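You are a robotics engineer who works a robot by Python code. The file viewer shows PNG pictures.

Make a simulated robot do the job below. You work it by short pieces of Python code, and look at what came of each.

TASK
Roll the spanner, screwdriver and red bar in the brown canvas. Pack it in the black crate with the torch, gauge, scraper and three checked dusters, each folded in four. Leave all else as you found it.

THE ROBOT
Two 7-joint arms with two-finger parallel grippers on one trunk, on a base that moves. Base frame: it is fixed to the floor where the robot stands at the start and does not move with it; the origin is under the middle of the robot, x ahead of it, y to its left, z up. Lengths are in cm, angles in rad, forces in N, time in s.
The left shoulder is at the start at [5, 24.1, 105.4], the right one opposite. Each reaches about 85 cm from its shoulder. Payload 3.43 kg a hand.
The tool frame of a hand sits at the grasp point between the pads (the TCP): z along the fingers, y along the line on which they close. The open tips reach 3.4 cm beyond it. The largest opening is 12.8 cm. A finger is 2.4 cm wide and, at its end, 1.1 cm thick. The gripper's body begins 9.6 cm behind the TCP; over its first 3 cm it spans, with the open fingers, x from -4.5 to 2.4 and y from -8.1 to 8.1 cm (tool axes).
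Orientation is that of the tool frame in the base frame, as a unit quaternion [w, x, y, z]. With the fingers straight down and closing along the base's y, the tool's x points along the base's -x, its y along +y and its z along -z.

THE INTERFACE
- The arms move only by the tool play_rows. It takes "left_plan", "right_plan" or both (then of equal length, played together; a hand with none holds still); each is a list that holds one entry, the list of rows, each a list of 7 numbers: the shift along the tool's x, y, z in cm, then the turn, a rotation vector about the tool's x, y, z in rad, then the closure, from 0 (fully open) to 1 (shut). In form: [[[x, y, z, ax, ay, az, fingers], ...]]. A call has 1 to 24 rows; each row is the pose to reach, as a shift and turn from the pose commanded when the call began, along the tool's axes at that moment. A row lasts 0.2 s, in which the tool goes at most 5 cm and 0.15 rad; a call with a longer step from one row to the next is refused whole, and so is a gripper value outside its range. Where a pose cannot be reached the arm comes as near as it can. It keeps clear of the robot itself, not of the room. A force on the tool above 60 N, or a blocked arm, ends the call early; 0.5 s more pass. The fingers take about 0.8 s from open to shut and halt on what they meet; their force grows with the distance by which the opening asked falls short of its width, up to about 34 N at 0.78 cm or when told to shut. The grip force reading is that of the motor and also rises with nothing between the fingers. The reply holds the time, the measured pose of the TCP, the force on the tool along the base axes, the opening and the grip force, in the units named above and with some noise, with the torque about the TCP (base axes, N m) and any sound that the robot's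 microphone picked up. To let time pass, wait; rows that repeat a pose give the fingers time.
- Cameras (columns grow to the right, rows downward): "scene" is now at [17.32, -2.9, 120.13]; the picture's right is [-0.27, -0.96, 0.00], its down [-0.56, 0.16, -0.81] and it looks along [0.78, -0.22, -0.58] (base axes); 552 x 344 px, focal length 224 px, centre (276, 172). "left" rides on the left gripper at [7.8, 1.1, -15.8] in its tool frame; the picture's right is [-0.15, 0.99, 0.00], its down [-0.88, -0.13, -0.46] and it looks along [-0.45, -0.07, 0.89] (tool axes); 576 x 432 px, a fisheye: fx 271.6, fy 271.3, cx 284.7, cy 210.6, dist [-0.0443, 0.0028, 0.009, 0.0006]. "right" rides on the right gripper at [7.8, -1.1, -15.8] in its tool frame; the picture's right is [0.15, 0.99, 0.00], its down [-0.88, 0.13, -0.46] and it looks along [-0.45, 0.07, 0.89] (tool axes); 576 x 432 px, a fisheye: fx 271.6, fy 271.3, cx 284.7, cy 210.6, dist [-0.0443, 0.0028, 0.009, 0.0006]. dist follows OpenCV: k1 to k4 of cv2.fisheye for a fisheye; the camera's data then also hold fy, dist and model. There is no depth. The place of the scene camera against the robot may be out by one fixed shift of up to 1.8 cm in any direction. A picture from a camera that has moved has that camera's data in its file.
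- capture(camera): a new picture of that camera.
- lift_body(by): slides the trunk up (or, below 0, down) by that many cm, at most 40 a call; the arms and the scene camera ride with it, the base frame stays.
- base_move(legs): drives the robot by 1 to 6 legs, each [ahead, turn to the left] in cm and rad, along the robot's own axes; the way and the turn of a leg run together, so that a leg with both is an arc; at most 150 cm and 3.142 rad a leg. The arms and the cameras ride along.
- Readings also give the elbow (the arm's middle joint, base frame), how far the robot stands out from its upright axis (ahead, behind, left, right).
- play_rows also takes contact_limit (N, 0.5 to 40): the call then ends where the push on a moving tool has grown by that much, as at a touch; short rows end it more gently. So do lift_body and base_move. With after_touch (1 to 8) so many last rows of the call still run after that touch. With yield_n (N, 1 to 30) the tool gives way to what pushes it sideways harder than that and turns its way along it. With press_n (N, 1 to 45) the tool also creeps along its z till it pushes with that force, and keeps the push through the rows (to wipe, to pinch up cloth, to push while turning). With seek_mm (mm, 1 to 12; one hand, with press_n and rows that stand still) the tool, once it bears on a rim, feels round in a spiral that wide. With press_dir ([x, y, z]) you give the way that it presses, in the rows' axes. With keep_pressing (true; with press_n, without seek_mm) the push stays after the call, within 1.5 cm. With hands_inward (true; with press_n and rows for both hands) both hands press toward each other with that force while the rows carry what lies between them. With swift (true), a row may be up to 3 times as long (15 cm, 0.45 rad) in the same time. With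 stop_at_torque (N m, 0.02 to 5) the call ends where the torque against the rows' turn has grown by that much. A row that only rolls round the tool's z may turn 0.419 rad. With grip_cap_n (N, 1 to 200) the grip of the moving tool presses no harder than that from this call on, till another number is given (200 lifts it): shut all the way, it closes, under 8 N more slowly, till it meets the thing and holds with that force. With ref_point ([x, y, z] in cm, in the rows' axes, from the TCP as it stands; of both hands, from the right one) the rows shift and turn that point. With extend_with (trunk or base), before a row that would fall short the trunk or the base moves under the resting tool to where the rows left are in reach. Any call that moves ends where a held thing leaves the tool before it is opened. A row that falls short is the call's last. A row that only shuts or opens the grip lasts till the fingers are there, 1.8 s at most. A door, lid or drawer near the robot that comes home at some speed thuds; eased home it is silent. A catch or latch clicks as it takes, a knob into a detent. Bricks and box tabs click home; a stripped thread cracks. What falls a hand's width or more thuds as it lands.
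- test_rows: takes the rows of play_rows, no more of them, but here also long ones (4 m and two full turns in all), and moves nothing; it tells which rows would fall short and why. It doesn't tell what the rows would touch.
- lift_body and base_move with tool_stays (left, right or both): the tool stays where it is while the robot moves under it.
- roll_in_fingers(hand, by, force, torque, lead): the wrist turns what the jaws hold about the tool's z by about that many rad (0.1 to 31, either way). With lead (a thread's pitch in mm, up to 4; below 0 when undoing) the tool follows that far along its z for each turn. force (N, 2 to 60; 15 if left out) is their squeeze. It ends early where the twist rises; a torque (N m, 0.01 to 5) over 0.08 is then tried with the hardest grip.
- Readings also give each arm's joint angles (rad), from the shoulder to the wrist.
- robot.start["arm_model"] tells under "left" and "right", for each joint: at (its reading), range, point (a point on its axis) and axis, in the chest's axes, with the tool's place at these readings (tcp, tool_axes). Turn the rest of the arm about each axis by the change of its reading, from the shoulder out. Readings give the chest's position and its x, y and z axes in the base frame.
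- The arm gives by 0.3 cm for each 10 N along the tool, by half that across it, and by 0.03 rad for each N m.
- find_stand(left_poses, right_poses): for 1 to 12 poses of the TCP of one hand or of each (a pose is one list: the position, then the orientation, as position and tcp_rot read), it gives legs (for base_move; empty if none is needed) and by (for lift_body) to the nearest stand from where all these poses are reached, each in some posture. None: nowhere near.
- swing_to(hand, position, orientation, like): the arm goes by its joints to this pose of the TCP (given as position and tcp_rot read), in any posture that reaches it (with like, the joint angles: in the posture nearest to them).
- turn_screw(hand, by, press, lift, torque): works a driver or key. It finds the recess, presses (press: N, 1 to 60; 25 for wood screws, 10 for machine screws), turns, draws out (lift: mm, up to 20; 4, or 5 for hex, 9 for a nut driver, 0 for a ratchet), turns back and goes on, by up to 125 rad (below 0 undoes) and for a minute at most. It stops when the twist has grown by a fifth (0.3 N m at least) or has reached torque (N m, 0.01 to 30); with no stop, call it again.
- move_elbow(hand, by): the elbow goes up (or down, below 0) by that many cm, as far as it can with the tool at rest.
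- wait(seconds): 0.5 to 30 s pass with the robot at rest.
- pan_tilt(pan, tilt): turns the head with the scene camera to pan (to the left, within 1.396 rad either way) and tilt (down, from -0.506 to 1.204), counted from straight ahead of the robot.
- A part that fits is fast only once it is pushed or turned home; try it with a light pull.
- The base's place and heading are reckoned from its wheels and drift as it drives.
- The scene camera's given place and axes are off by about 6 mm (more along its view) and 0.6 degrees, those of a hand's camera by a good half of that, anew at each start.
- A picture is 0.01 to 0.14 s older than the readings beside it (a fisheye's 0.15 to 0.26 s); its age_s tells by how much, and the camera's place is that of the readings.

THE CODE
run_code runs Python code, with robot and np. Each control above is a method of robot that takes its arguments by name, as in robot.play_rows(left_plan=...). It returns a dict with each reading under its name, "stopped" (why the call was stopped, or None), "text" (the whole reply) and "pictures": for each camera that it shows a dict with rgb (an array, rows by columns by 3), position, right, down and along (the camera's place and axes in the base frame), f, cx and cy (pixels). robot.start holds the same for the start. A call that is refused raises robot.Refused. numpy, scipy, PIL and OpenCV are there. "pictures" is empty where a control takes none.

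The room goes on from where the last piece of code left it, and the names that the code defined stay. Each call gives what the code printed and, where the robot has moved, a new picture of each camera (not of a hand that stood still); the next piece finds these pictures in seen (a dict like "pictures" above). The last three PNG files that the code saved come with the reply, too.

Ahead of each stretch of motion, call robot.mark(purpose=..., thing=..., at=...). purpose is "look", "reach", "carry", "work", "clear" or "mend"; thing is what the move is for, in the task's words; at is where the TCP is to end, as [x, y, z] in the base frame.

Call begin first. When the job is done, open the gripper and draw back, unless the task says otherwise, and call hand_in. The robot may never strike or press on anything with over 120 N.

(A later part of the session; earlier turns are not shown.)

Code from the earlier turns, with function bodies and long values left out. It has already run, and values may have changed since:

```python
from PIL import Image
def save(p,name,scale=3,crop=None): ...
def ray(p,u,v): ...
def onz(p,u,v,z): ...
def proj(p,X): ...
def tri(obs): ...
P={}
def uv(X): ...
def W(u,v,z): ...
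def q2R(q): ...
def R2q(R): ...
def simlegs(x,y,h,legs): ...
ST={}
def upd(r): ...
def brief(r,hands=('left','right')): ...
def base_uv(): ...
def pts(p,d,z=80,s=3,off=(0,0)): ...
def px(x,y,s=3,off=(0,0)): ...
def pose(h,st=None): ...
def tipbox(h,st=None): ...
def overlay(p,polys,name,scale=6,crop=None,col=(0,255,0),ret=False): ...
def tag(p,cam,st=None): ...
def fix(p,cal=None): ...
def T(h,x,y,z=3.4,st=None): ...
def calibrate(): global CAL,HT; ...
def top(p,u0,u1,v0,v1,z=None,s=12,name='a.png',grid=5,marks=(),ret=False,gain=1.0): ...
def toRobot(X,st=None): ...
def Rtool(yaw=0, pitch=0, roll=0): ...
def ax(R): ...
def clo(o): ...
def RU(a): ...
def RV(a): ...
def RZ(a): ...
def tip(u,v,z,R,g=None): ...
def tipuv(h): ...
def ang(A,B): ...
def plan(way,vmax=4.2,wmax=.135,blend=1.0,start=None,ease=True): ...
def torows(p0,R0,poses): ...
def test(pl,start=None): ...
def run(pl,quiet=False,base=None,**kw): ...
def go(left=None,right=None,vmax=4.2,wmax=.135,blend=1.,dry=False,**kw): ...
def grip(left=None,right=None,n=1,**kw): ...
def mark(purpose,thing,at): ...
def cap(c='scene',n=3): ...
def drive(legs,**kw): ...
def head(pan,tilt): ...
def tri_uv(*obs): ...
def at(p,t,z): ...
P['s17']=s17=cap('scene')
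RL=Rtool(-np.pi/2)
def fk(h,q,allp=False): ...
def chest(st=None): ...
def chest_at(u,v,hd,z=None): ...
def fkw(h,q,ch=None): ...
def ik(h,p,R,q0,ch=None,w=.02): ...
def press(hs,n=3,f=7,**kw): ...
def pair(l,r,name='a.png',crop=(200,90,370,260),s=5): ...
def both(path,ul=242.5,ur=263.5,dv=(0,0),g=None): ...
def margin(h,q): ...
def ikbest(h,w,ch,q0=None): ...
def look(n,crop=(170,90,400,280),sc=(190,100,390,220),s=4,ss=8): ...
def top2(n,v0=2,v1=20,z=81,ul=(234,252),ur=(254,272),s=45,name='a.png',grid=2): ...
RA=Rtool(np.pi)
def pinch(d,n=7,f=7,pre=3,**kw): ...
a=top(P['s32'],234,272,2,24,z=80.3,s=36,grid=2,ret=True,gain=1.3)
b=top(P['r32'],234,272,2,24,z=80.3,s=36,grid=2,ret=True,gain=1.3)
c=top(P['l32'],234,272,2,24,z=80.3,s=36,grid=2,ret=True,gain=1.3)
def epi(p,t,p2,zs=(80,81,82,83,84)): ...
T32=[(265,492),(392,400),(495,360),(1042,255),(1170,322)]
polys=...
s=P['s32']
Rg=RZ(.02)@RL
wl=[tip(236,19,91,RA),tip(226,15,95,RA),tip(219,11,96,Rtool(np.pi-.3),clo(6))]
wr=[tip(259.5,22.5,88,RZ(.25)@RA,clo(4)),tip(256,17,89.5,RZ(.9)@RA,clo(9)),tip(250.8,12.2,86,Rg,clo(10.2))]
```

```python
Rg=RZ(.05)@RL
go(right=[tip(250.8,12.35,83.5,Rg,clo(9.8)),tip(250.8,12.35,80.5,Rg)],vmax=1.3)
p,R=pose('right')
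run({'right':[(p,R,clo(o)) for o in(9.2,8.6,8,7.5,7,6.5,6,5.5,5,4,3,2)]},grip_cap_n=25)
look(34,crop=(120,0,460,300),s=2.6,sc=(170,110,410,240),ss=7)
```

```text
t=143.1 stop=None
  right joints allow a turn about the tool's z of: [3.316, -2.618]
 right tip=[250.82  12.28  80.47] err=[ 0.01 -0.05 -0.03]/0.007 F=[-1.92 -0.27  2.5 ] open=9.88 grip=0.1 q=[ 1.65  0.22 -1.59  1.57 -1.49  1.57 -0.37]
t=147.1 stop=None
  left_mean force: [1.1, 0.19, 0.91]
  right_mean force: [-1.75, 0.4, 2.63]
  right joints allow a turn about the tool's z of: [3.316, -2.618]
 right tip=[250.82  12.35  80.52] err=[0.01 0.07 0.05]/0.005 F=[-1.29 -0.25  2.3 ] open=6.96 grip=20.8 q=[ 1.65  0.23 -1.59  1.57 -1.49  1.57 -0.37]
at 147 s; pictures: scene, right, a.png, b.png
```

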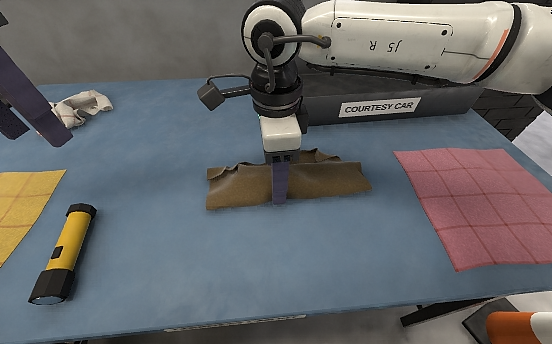

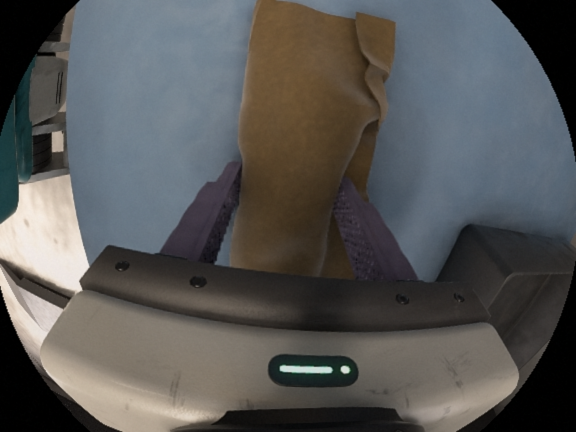

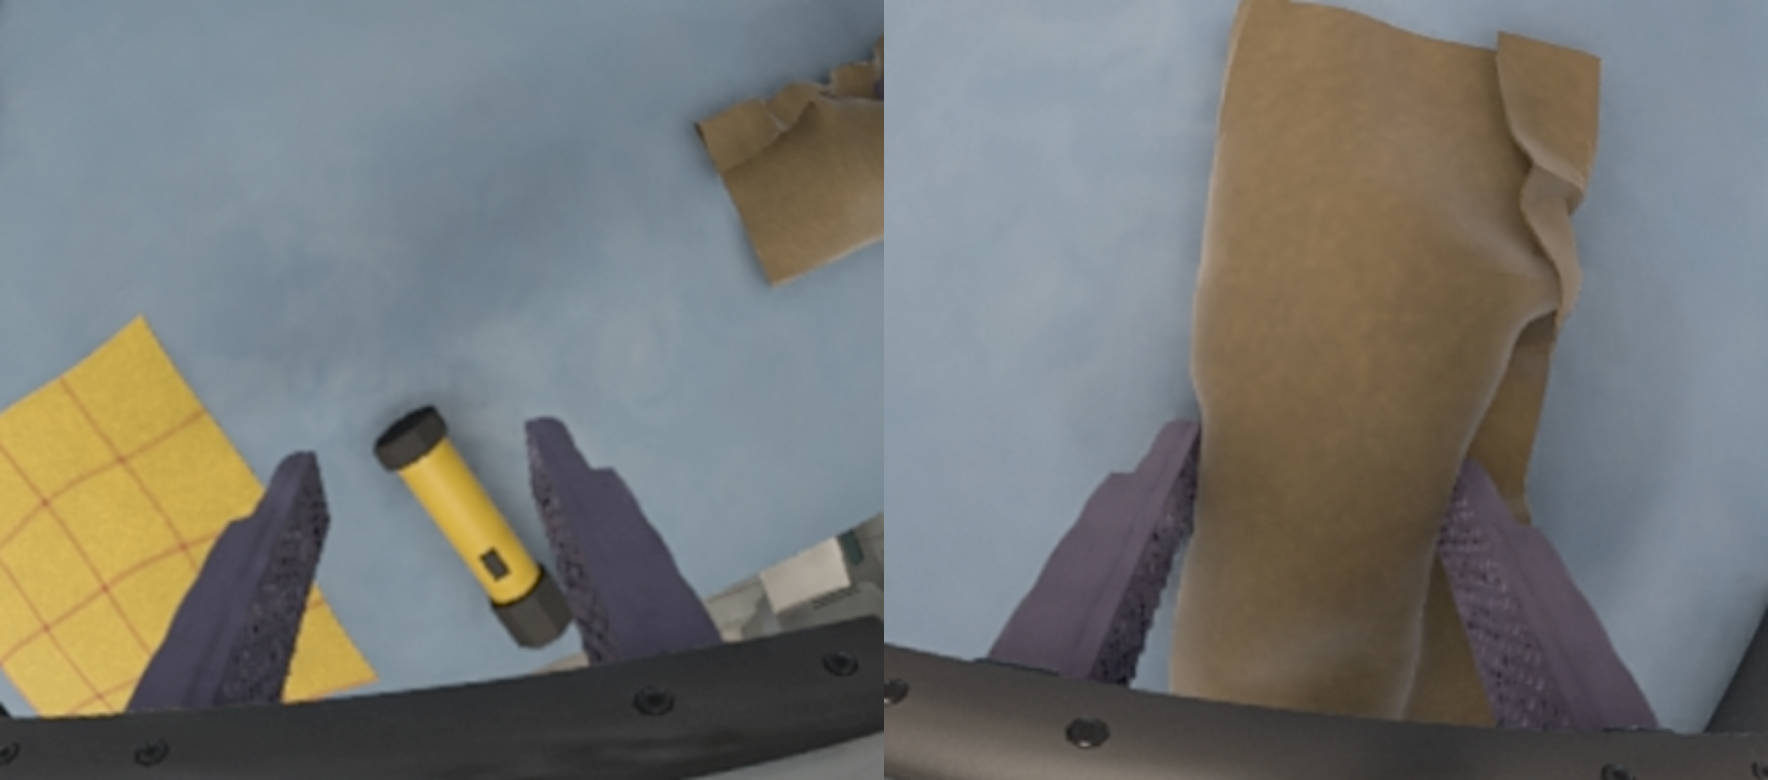

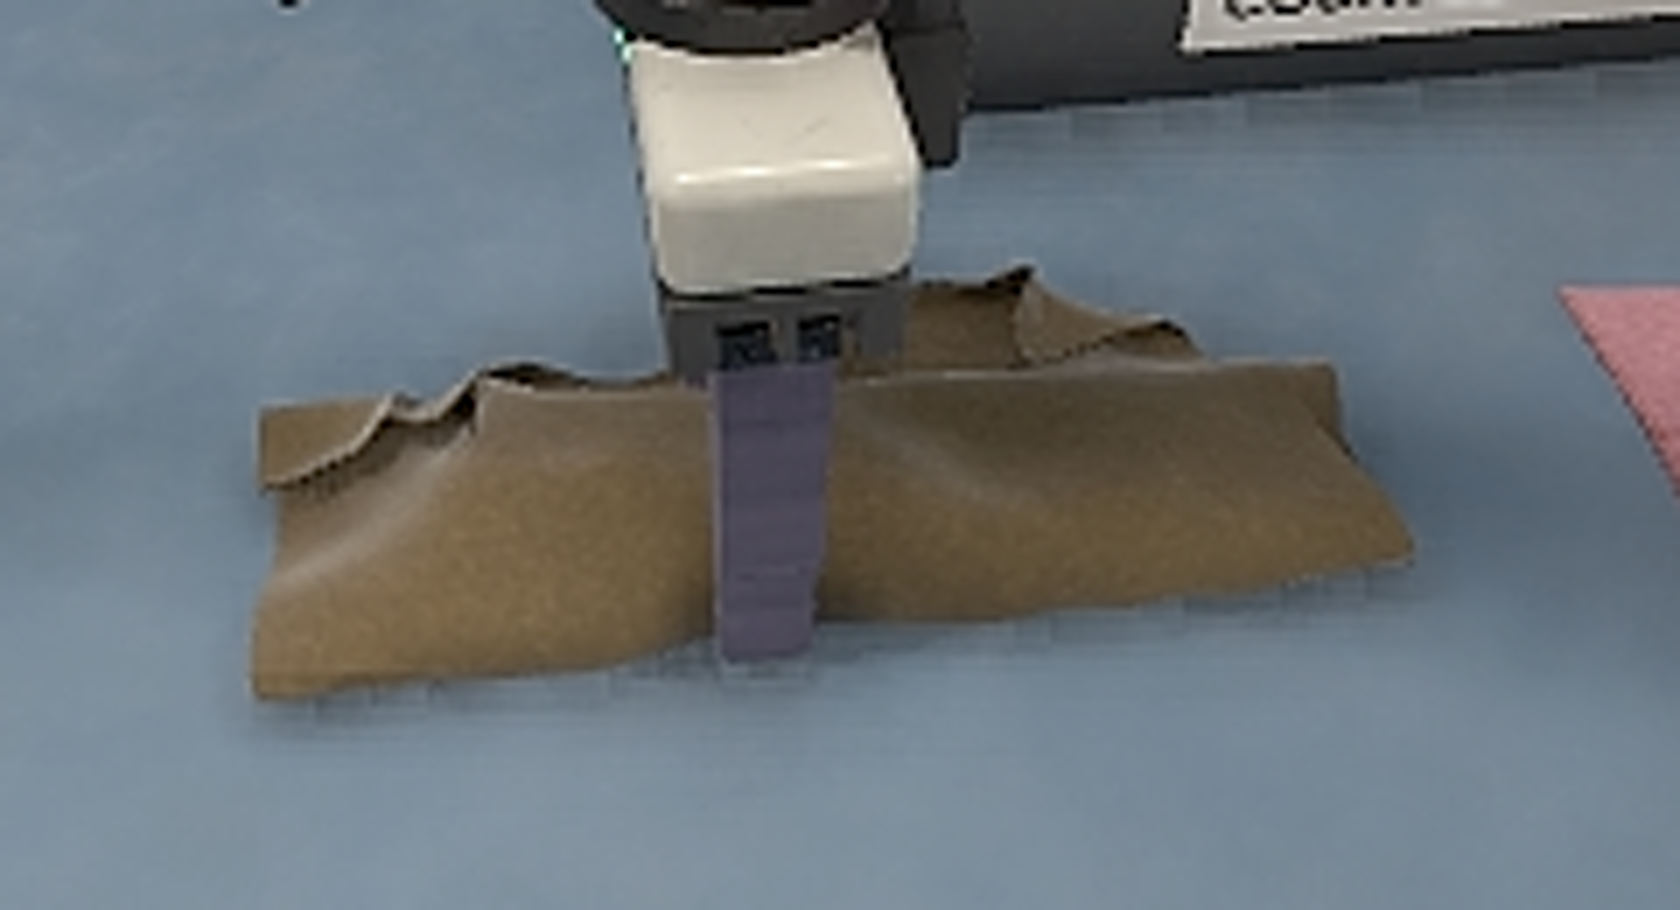

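```python
mark('carry','the brown canvas',W(266,51.5,84.2))
go(right=[tip(250.8,12.35,82.5,Rg),tip(251,13,88,RU(-.3)@Rg)],vmax=[.7,1.5],wmax=.07)
look(35,crop=(120,0,576,300),s=2,sc=(170,80,410,240),ss=6)
```

```text
t=150.1 stop=None
  right joints allow a turn about the tool's z of: [4.014, -2.269]
 right tip=[250.98  12.89  87.97] err=[-0.02 -0.1  -0.03]/0.011 F=[-2.68 -0.23 -5.9 ] open=6.92 grip=20.0 q=[ 1.75  0.07 -1.58  1.09 -1.16  1.84 -0.66]
at 150 s; pictures: scene, right, a.png, b.png
```

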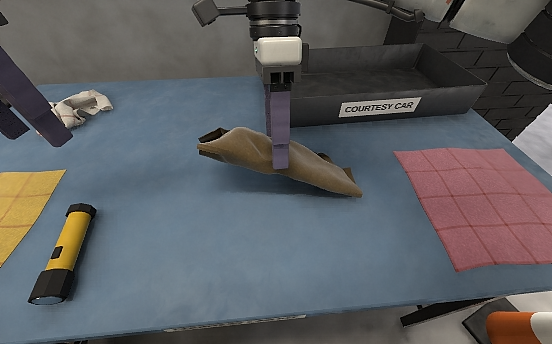

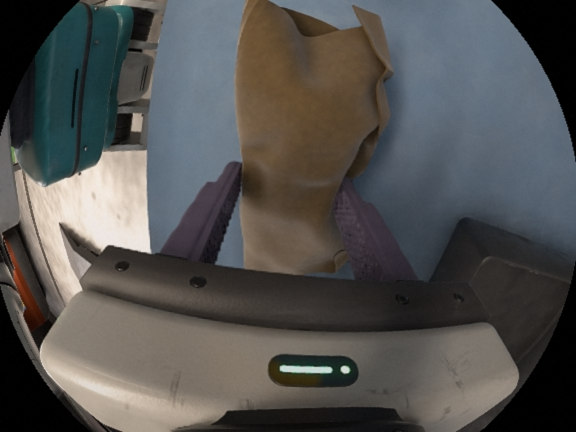

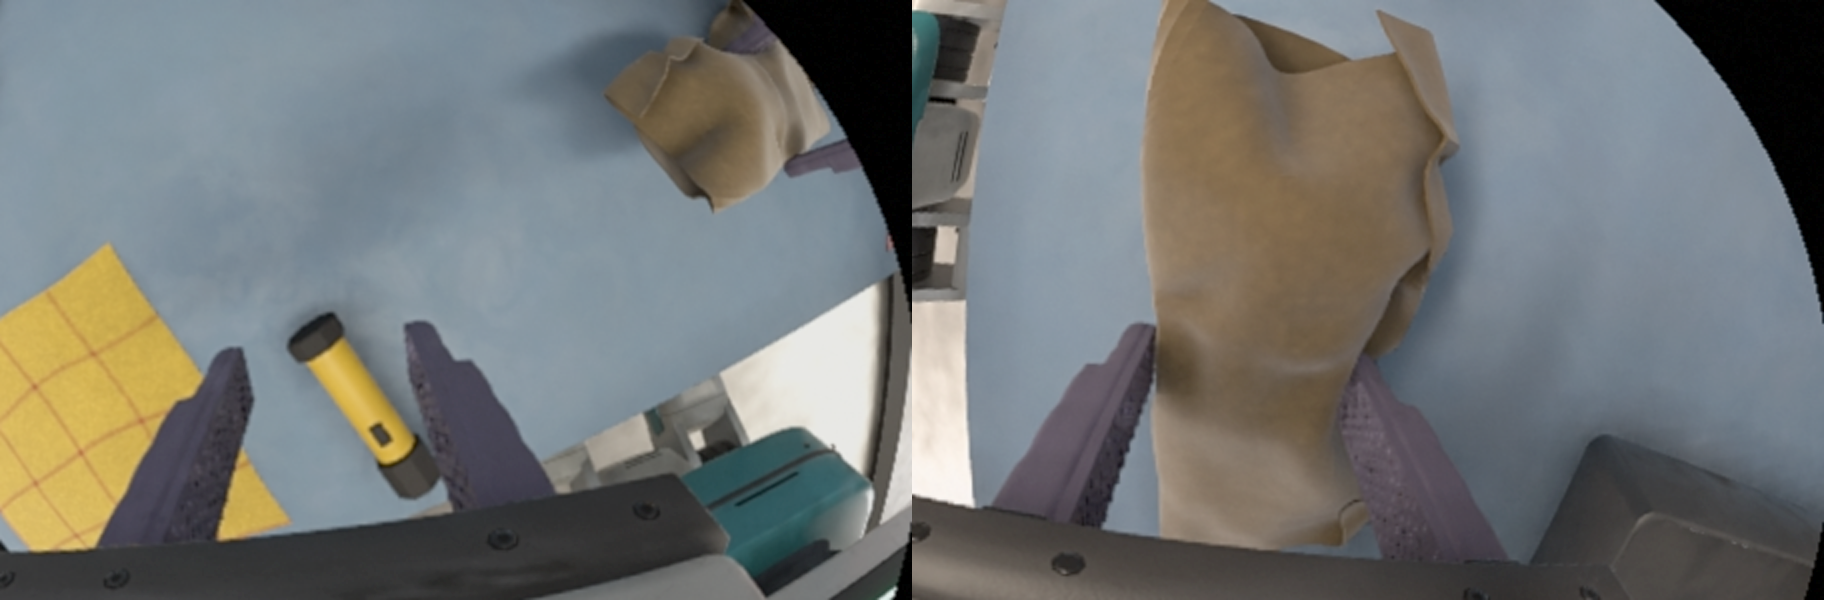

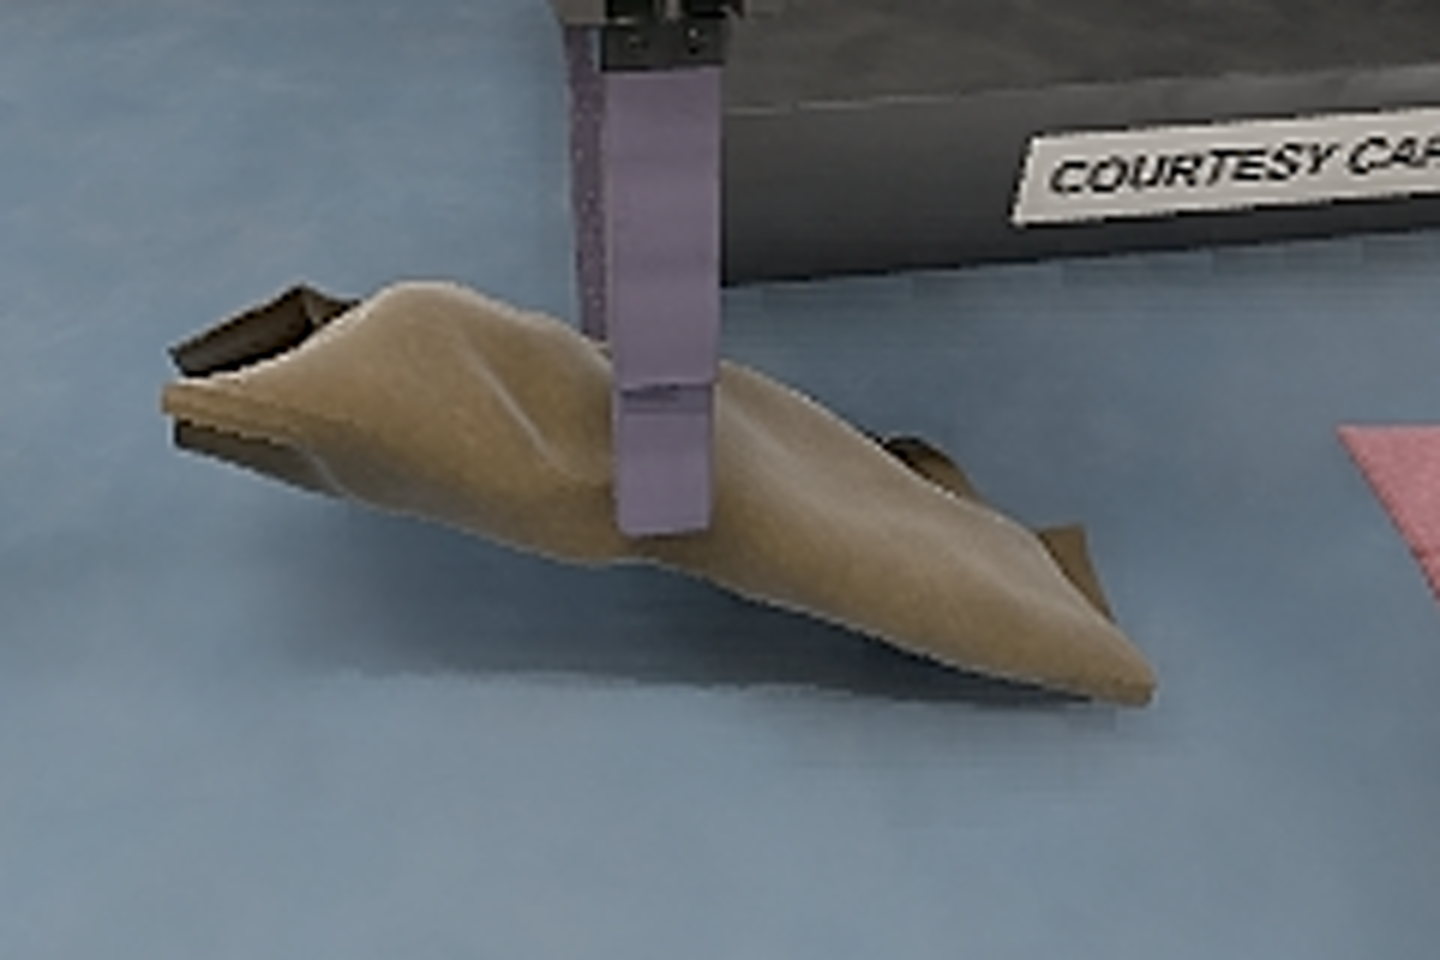

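```python
print(ST['right_wrist_torque'],uv(ST['right_wrist_torque']))
mark('mend','the brown canvas',W(251,15,84))
go(right=[tip(250.9,11.5,85,RU(-.3)@Rg),tip(250.8,12.5,82.6,RU(-.2)@Rg),tip(250.8,15,81.2,RU(-.08)@Rg),tip(250.8,16.5,80.75,Rg)],vmax=.9,wmax=.07)
look(36,crop=(120,0,576,300),s=2,sc=(170,80,410,240),ss=6)
```

```text
[-0.2, -0.56, 0.01] [ 0.   -0.59  0.01]
t=153.5 stop=None
  right joints allow a turn about the tool's z of: [3.491, -2.443]
 right tip=[250.83  16.43  80.87] err=[ 0.03 -0.06  0.12]/0.006 F=[-1.32 -1.65  2.6 ] open=6.92 grip=19.3 q=[ 1.7   0.16 -1.66  1.38 -1.43  1.53 -0.51]
at 156 s; pictures: scene, right, a.png, b.png
```

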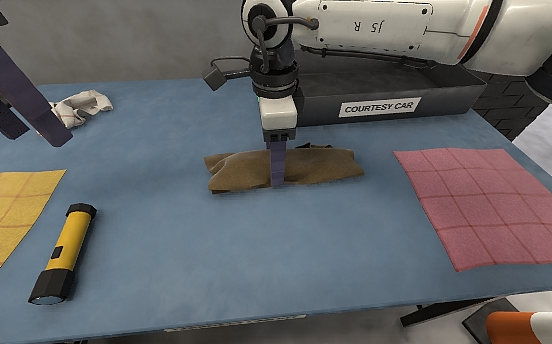

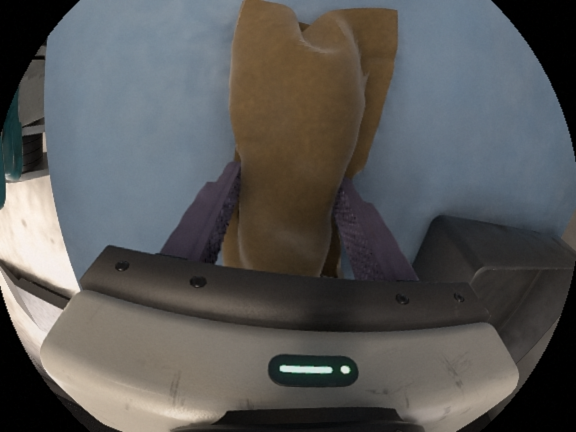

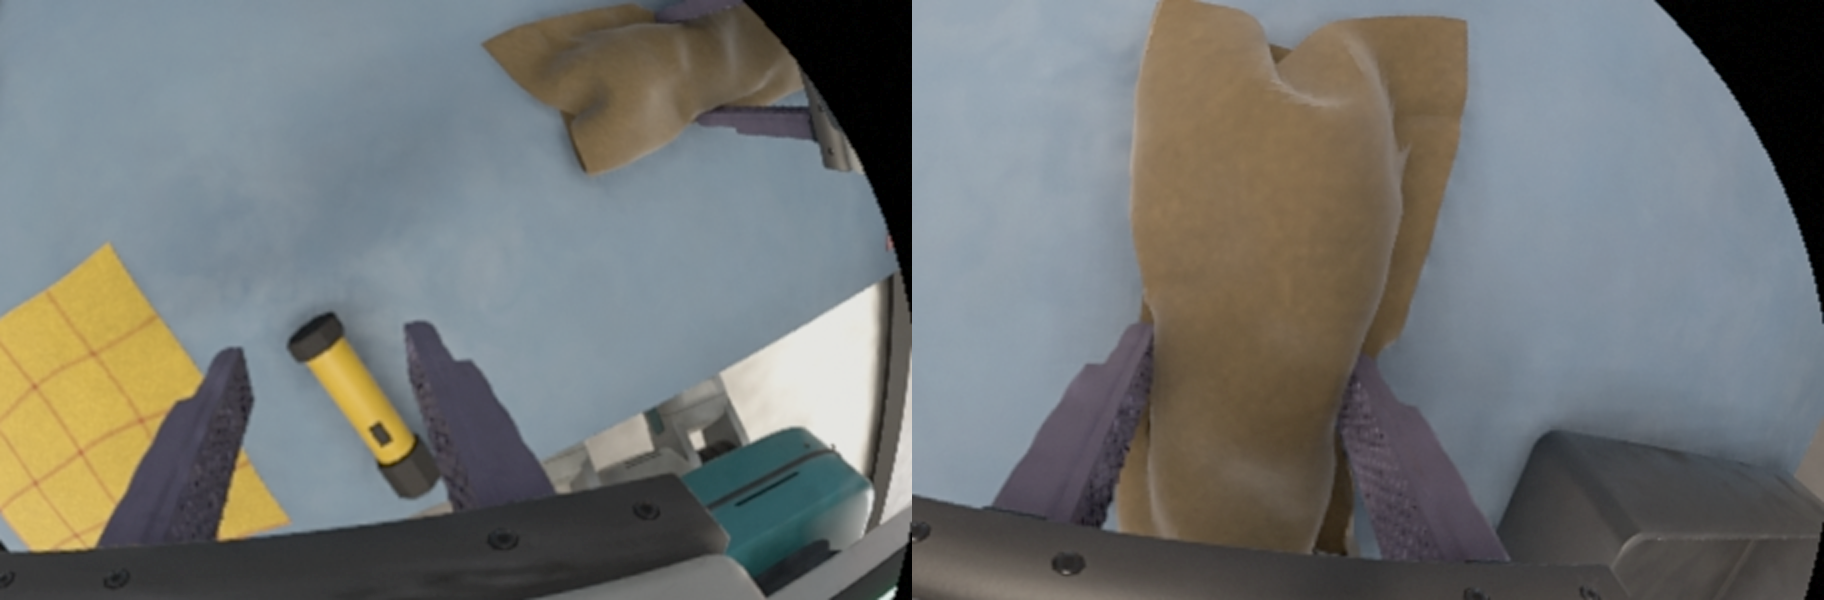

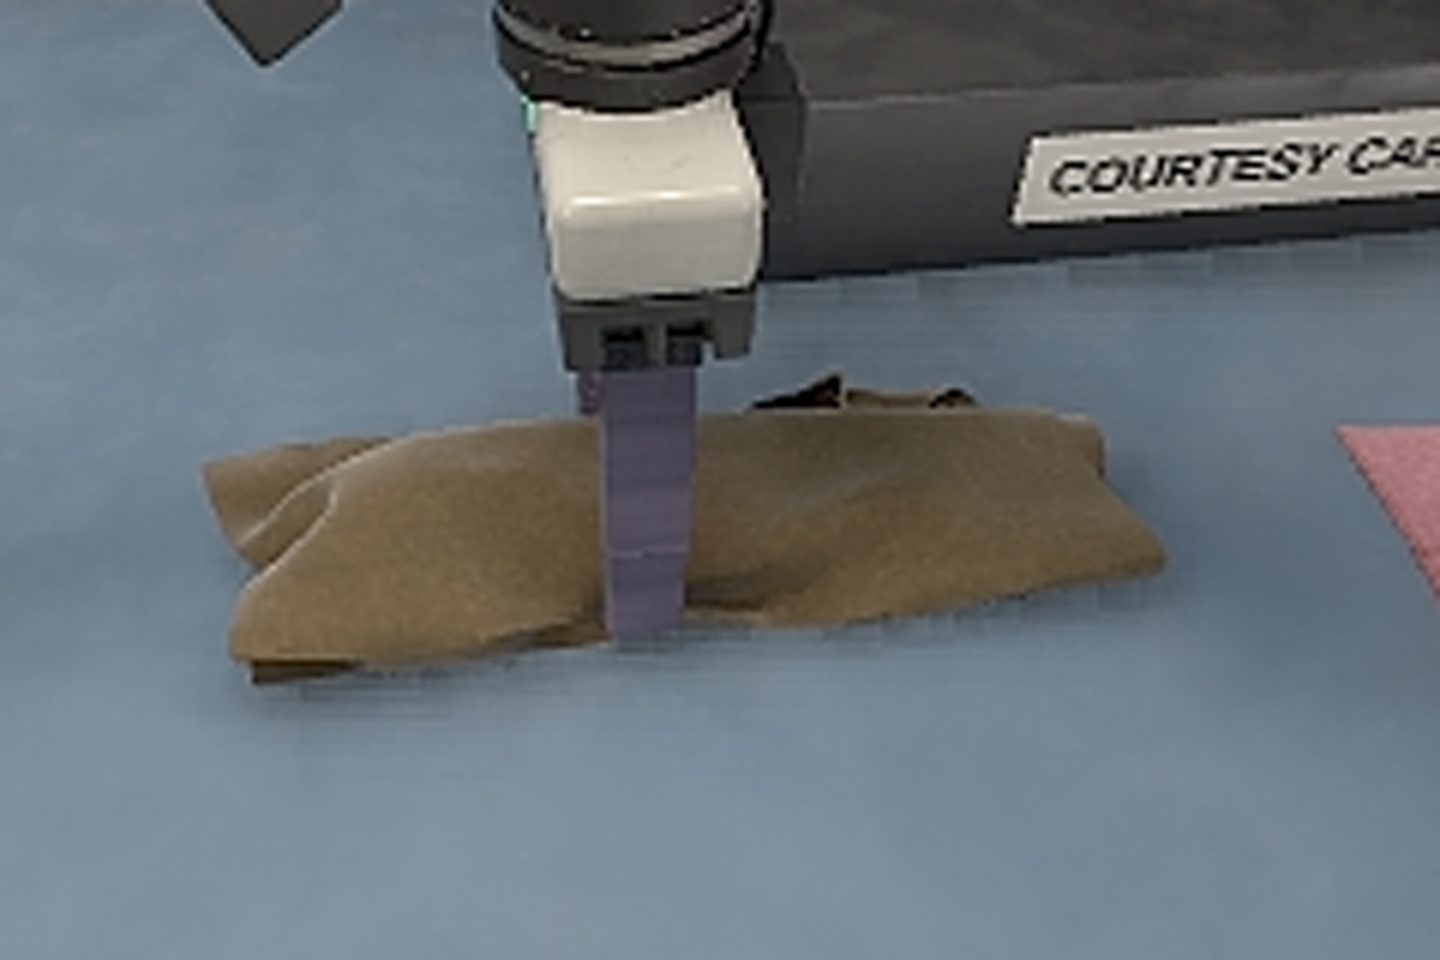

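```python
grip(right=clo(8.8),n=2,quiet=True)
go(right=[tip(250.8,16.4,85,Rg),tip(256,16.2,90,RZ(-.5)@Rg)],vmax=2.5)
look(37,crop=(120,0,576,300),s=2,sc=(170,110,410,240),ss=7)
top(P['r37'],232,272,6,28,z=81.2,s=36,grid=2,name='c.png',gain=1.3)
```

```text
t=160.4 stop=None
  right joints allow a turn about the tool's z of: [3.491, -2.793]
 right tip=[256.    16.13  89.85] err=[ 0.01 -0.09 -0.15]/0.004 F=[-1.79 -0.65  0.2 ] open=8.80 grip=0.0 q=[ 1.85  0.3  -1.6   1.43 -1.31  1.66 -0.08]
at 160 s; pictures: scene, right, a.png, b.png, c.png
```

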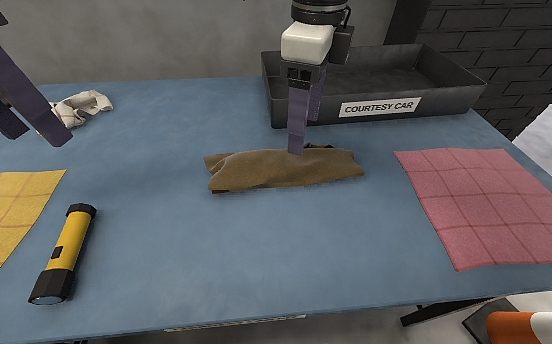

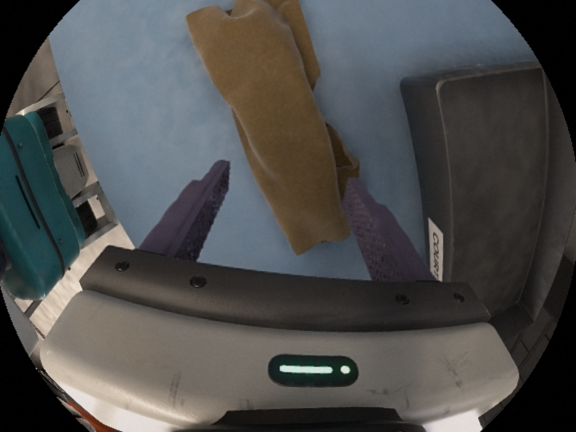

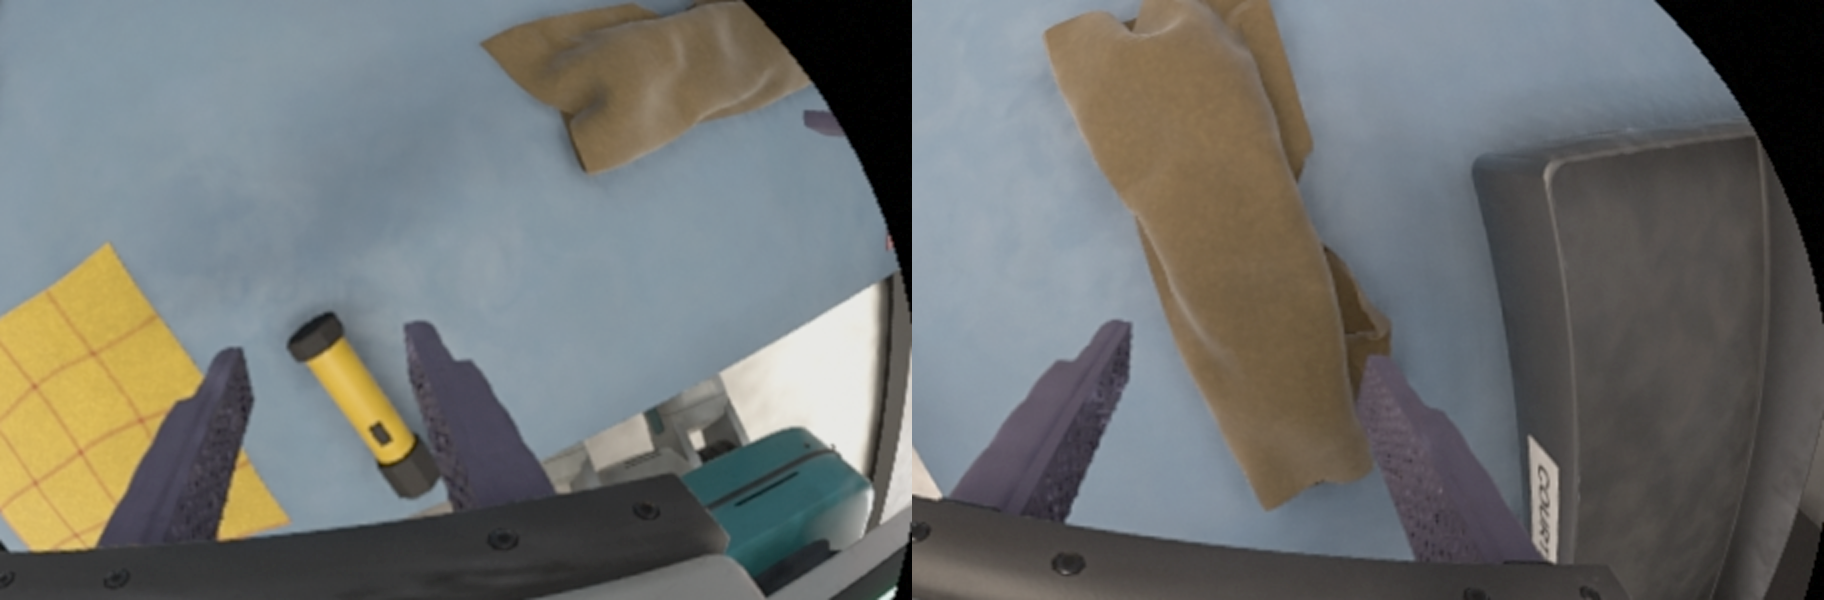

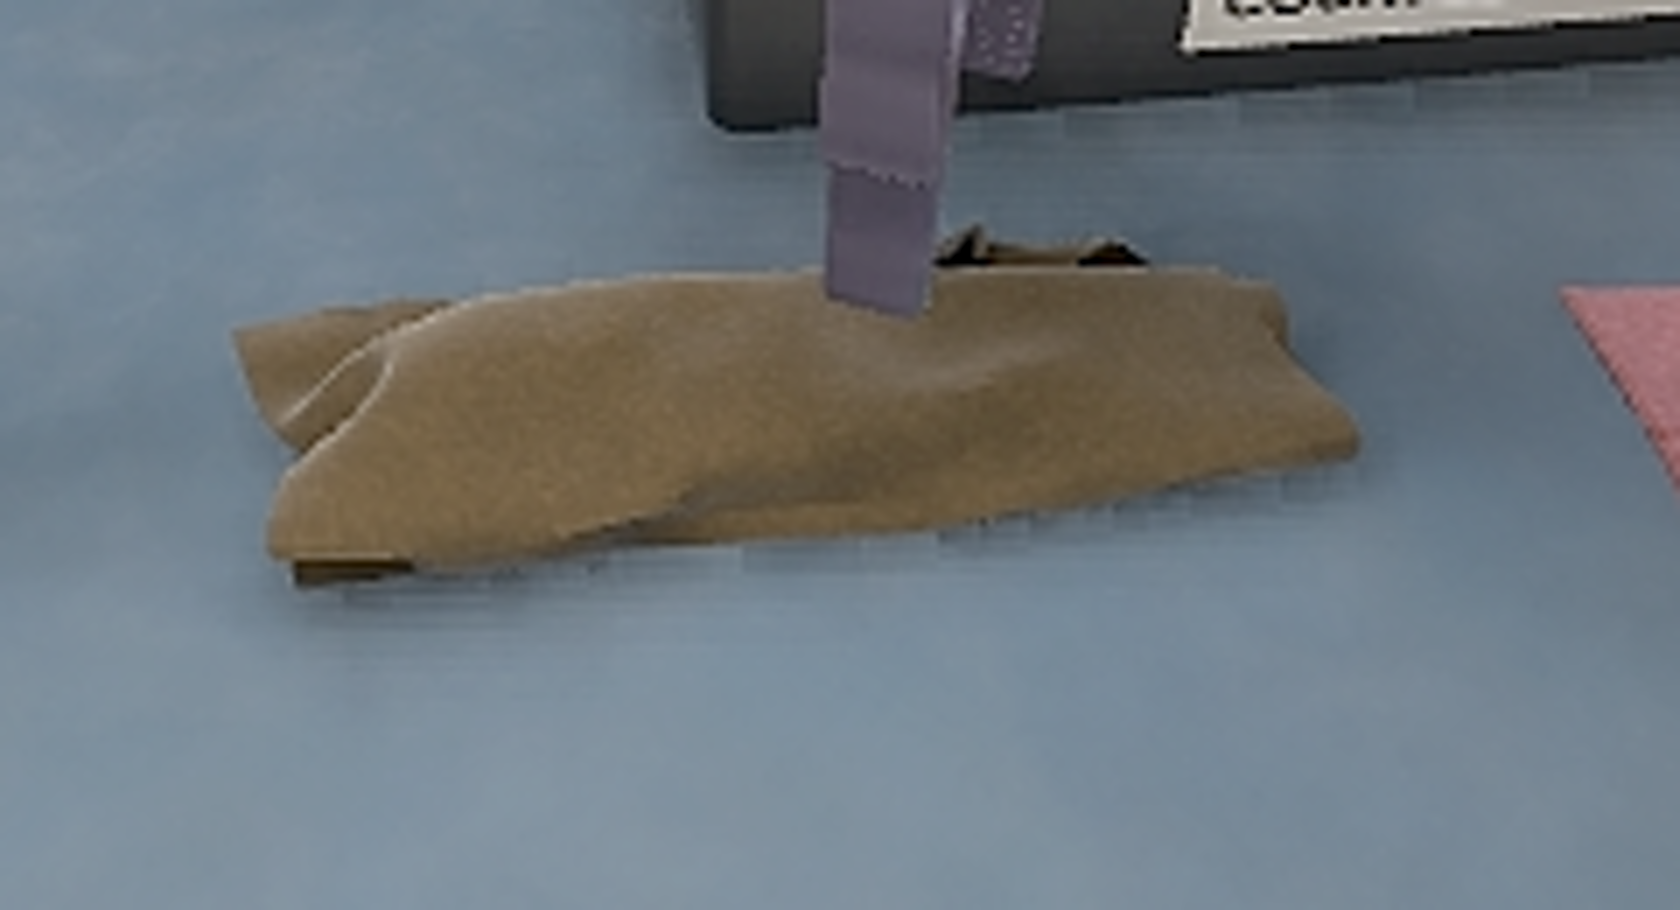

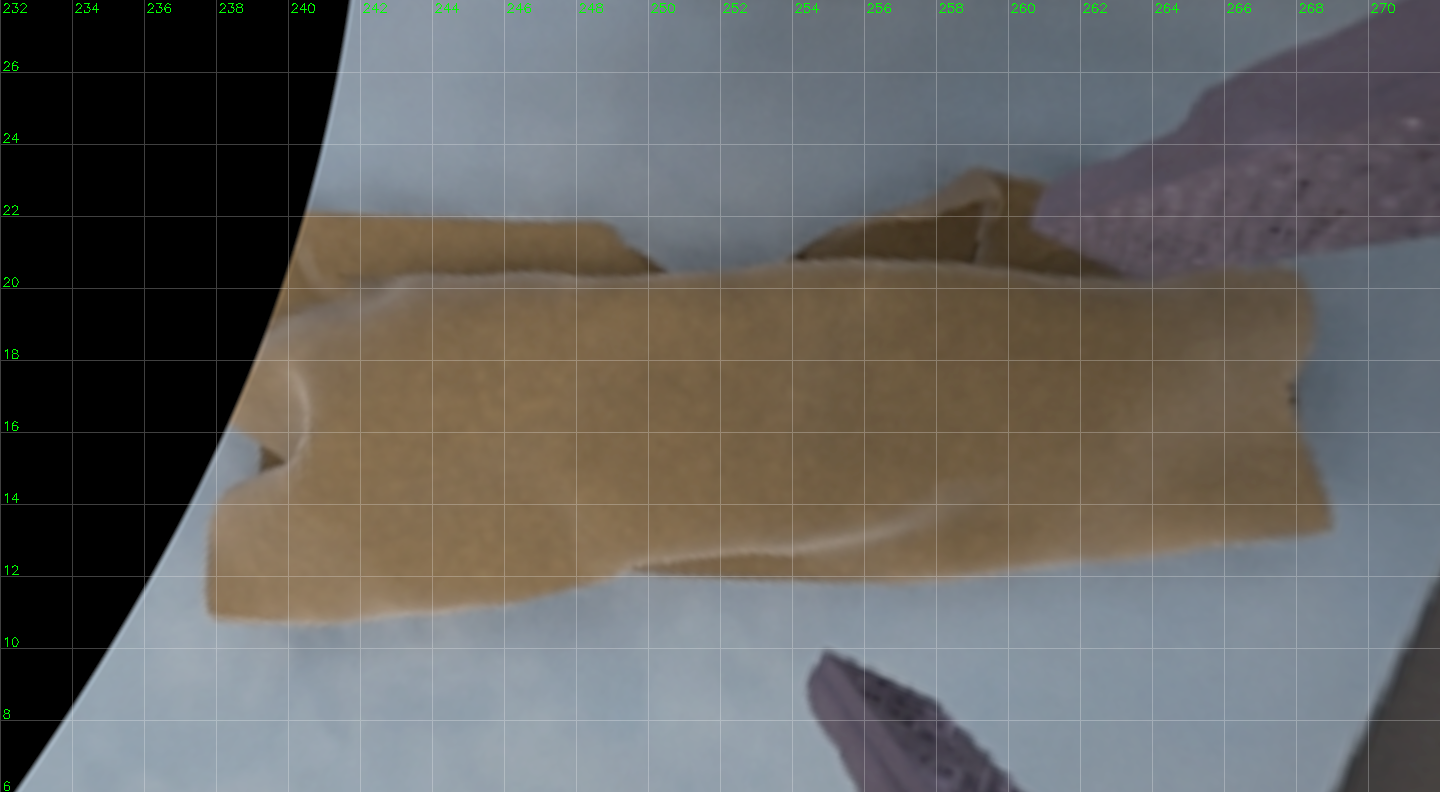

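```python
mark('mend','the brown canvas',W(251,21.5,88))
wl=[tip(231,17,92,RA,clo(4)),tip(239.5,21.3,85,RA,clo(3.2))]
wr=[tip(259.5,19,88.5,RZ(.5)@RA,clo(5)),tip(262,22,85.5,RA,clo(3.2))]
go(left=wl,right=wr)
look(38,crop=(140,60,440,300),s=3,sc=(170,110,410,240),ss=7)
top2(38,12,28,z=80.3,s=45,ul=(232,250),ur=(252,270),name='c.png')
```

```text
t=162.9 stop=None
  left joints allow a turn about the tool's z of: [4.014, -1.92]
  right joints allow a turn about the tool's z of: [2.269, -3.665]
 left tip=[239.44  21.25  84.86] err=[-0.04 -0.05 -0.14]/0.009 F=[ 1.11 -0.13  0.6 ] open=3.28 grip=0.0 q=[ 1.78  0.43 -1.67  1.41 -1.38  1.6   1.07]
 right tip=[261.98  22.02  85.49] err=[-0.01  0.02 -0.01]/0.002 F=[-2.4  -1.61  0.5 ] open=3.32 grip=0.0 q=[ 1.82  0.33 -1.74  1.23 -1.32  1.57  0.78]
at 163 s; pictures: scene, right, left, a.png, b.png, c.png
```

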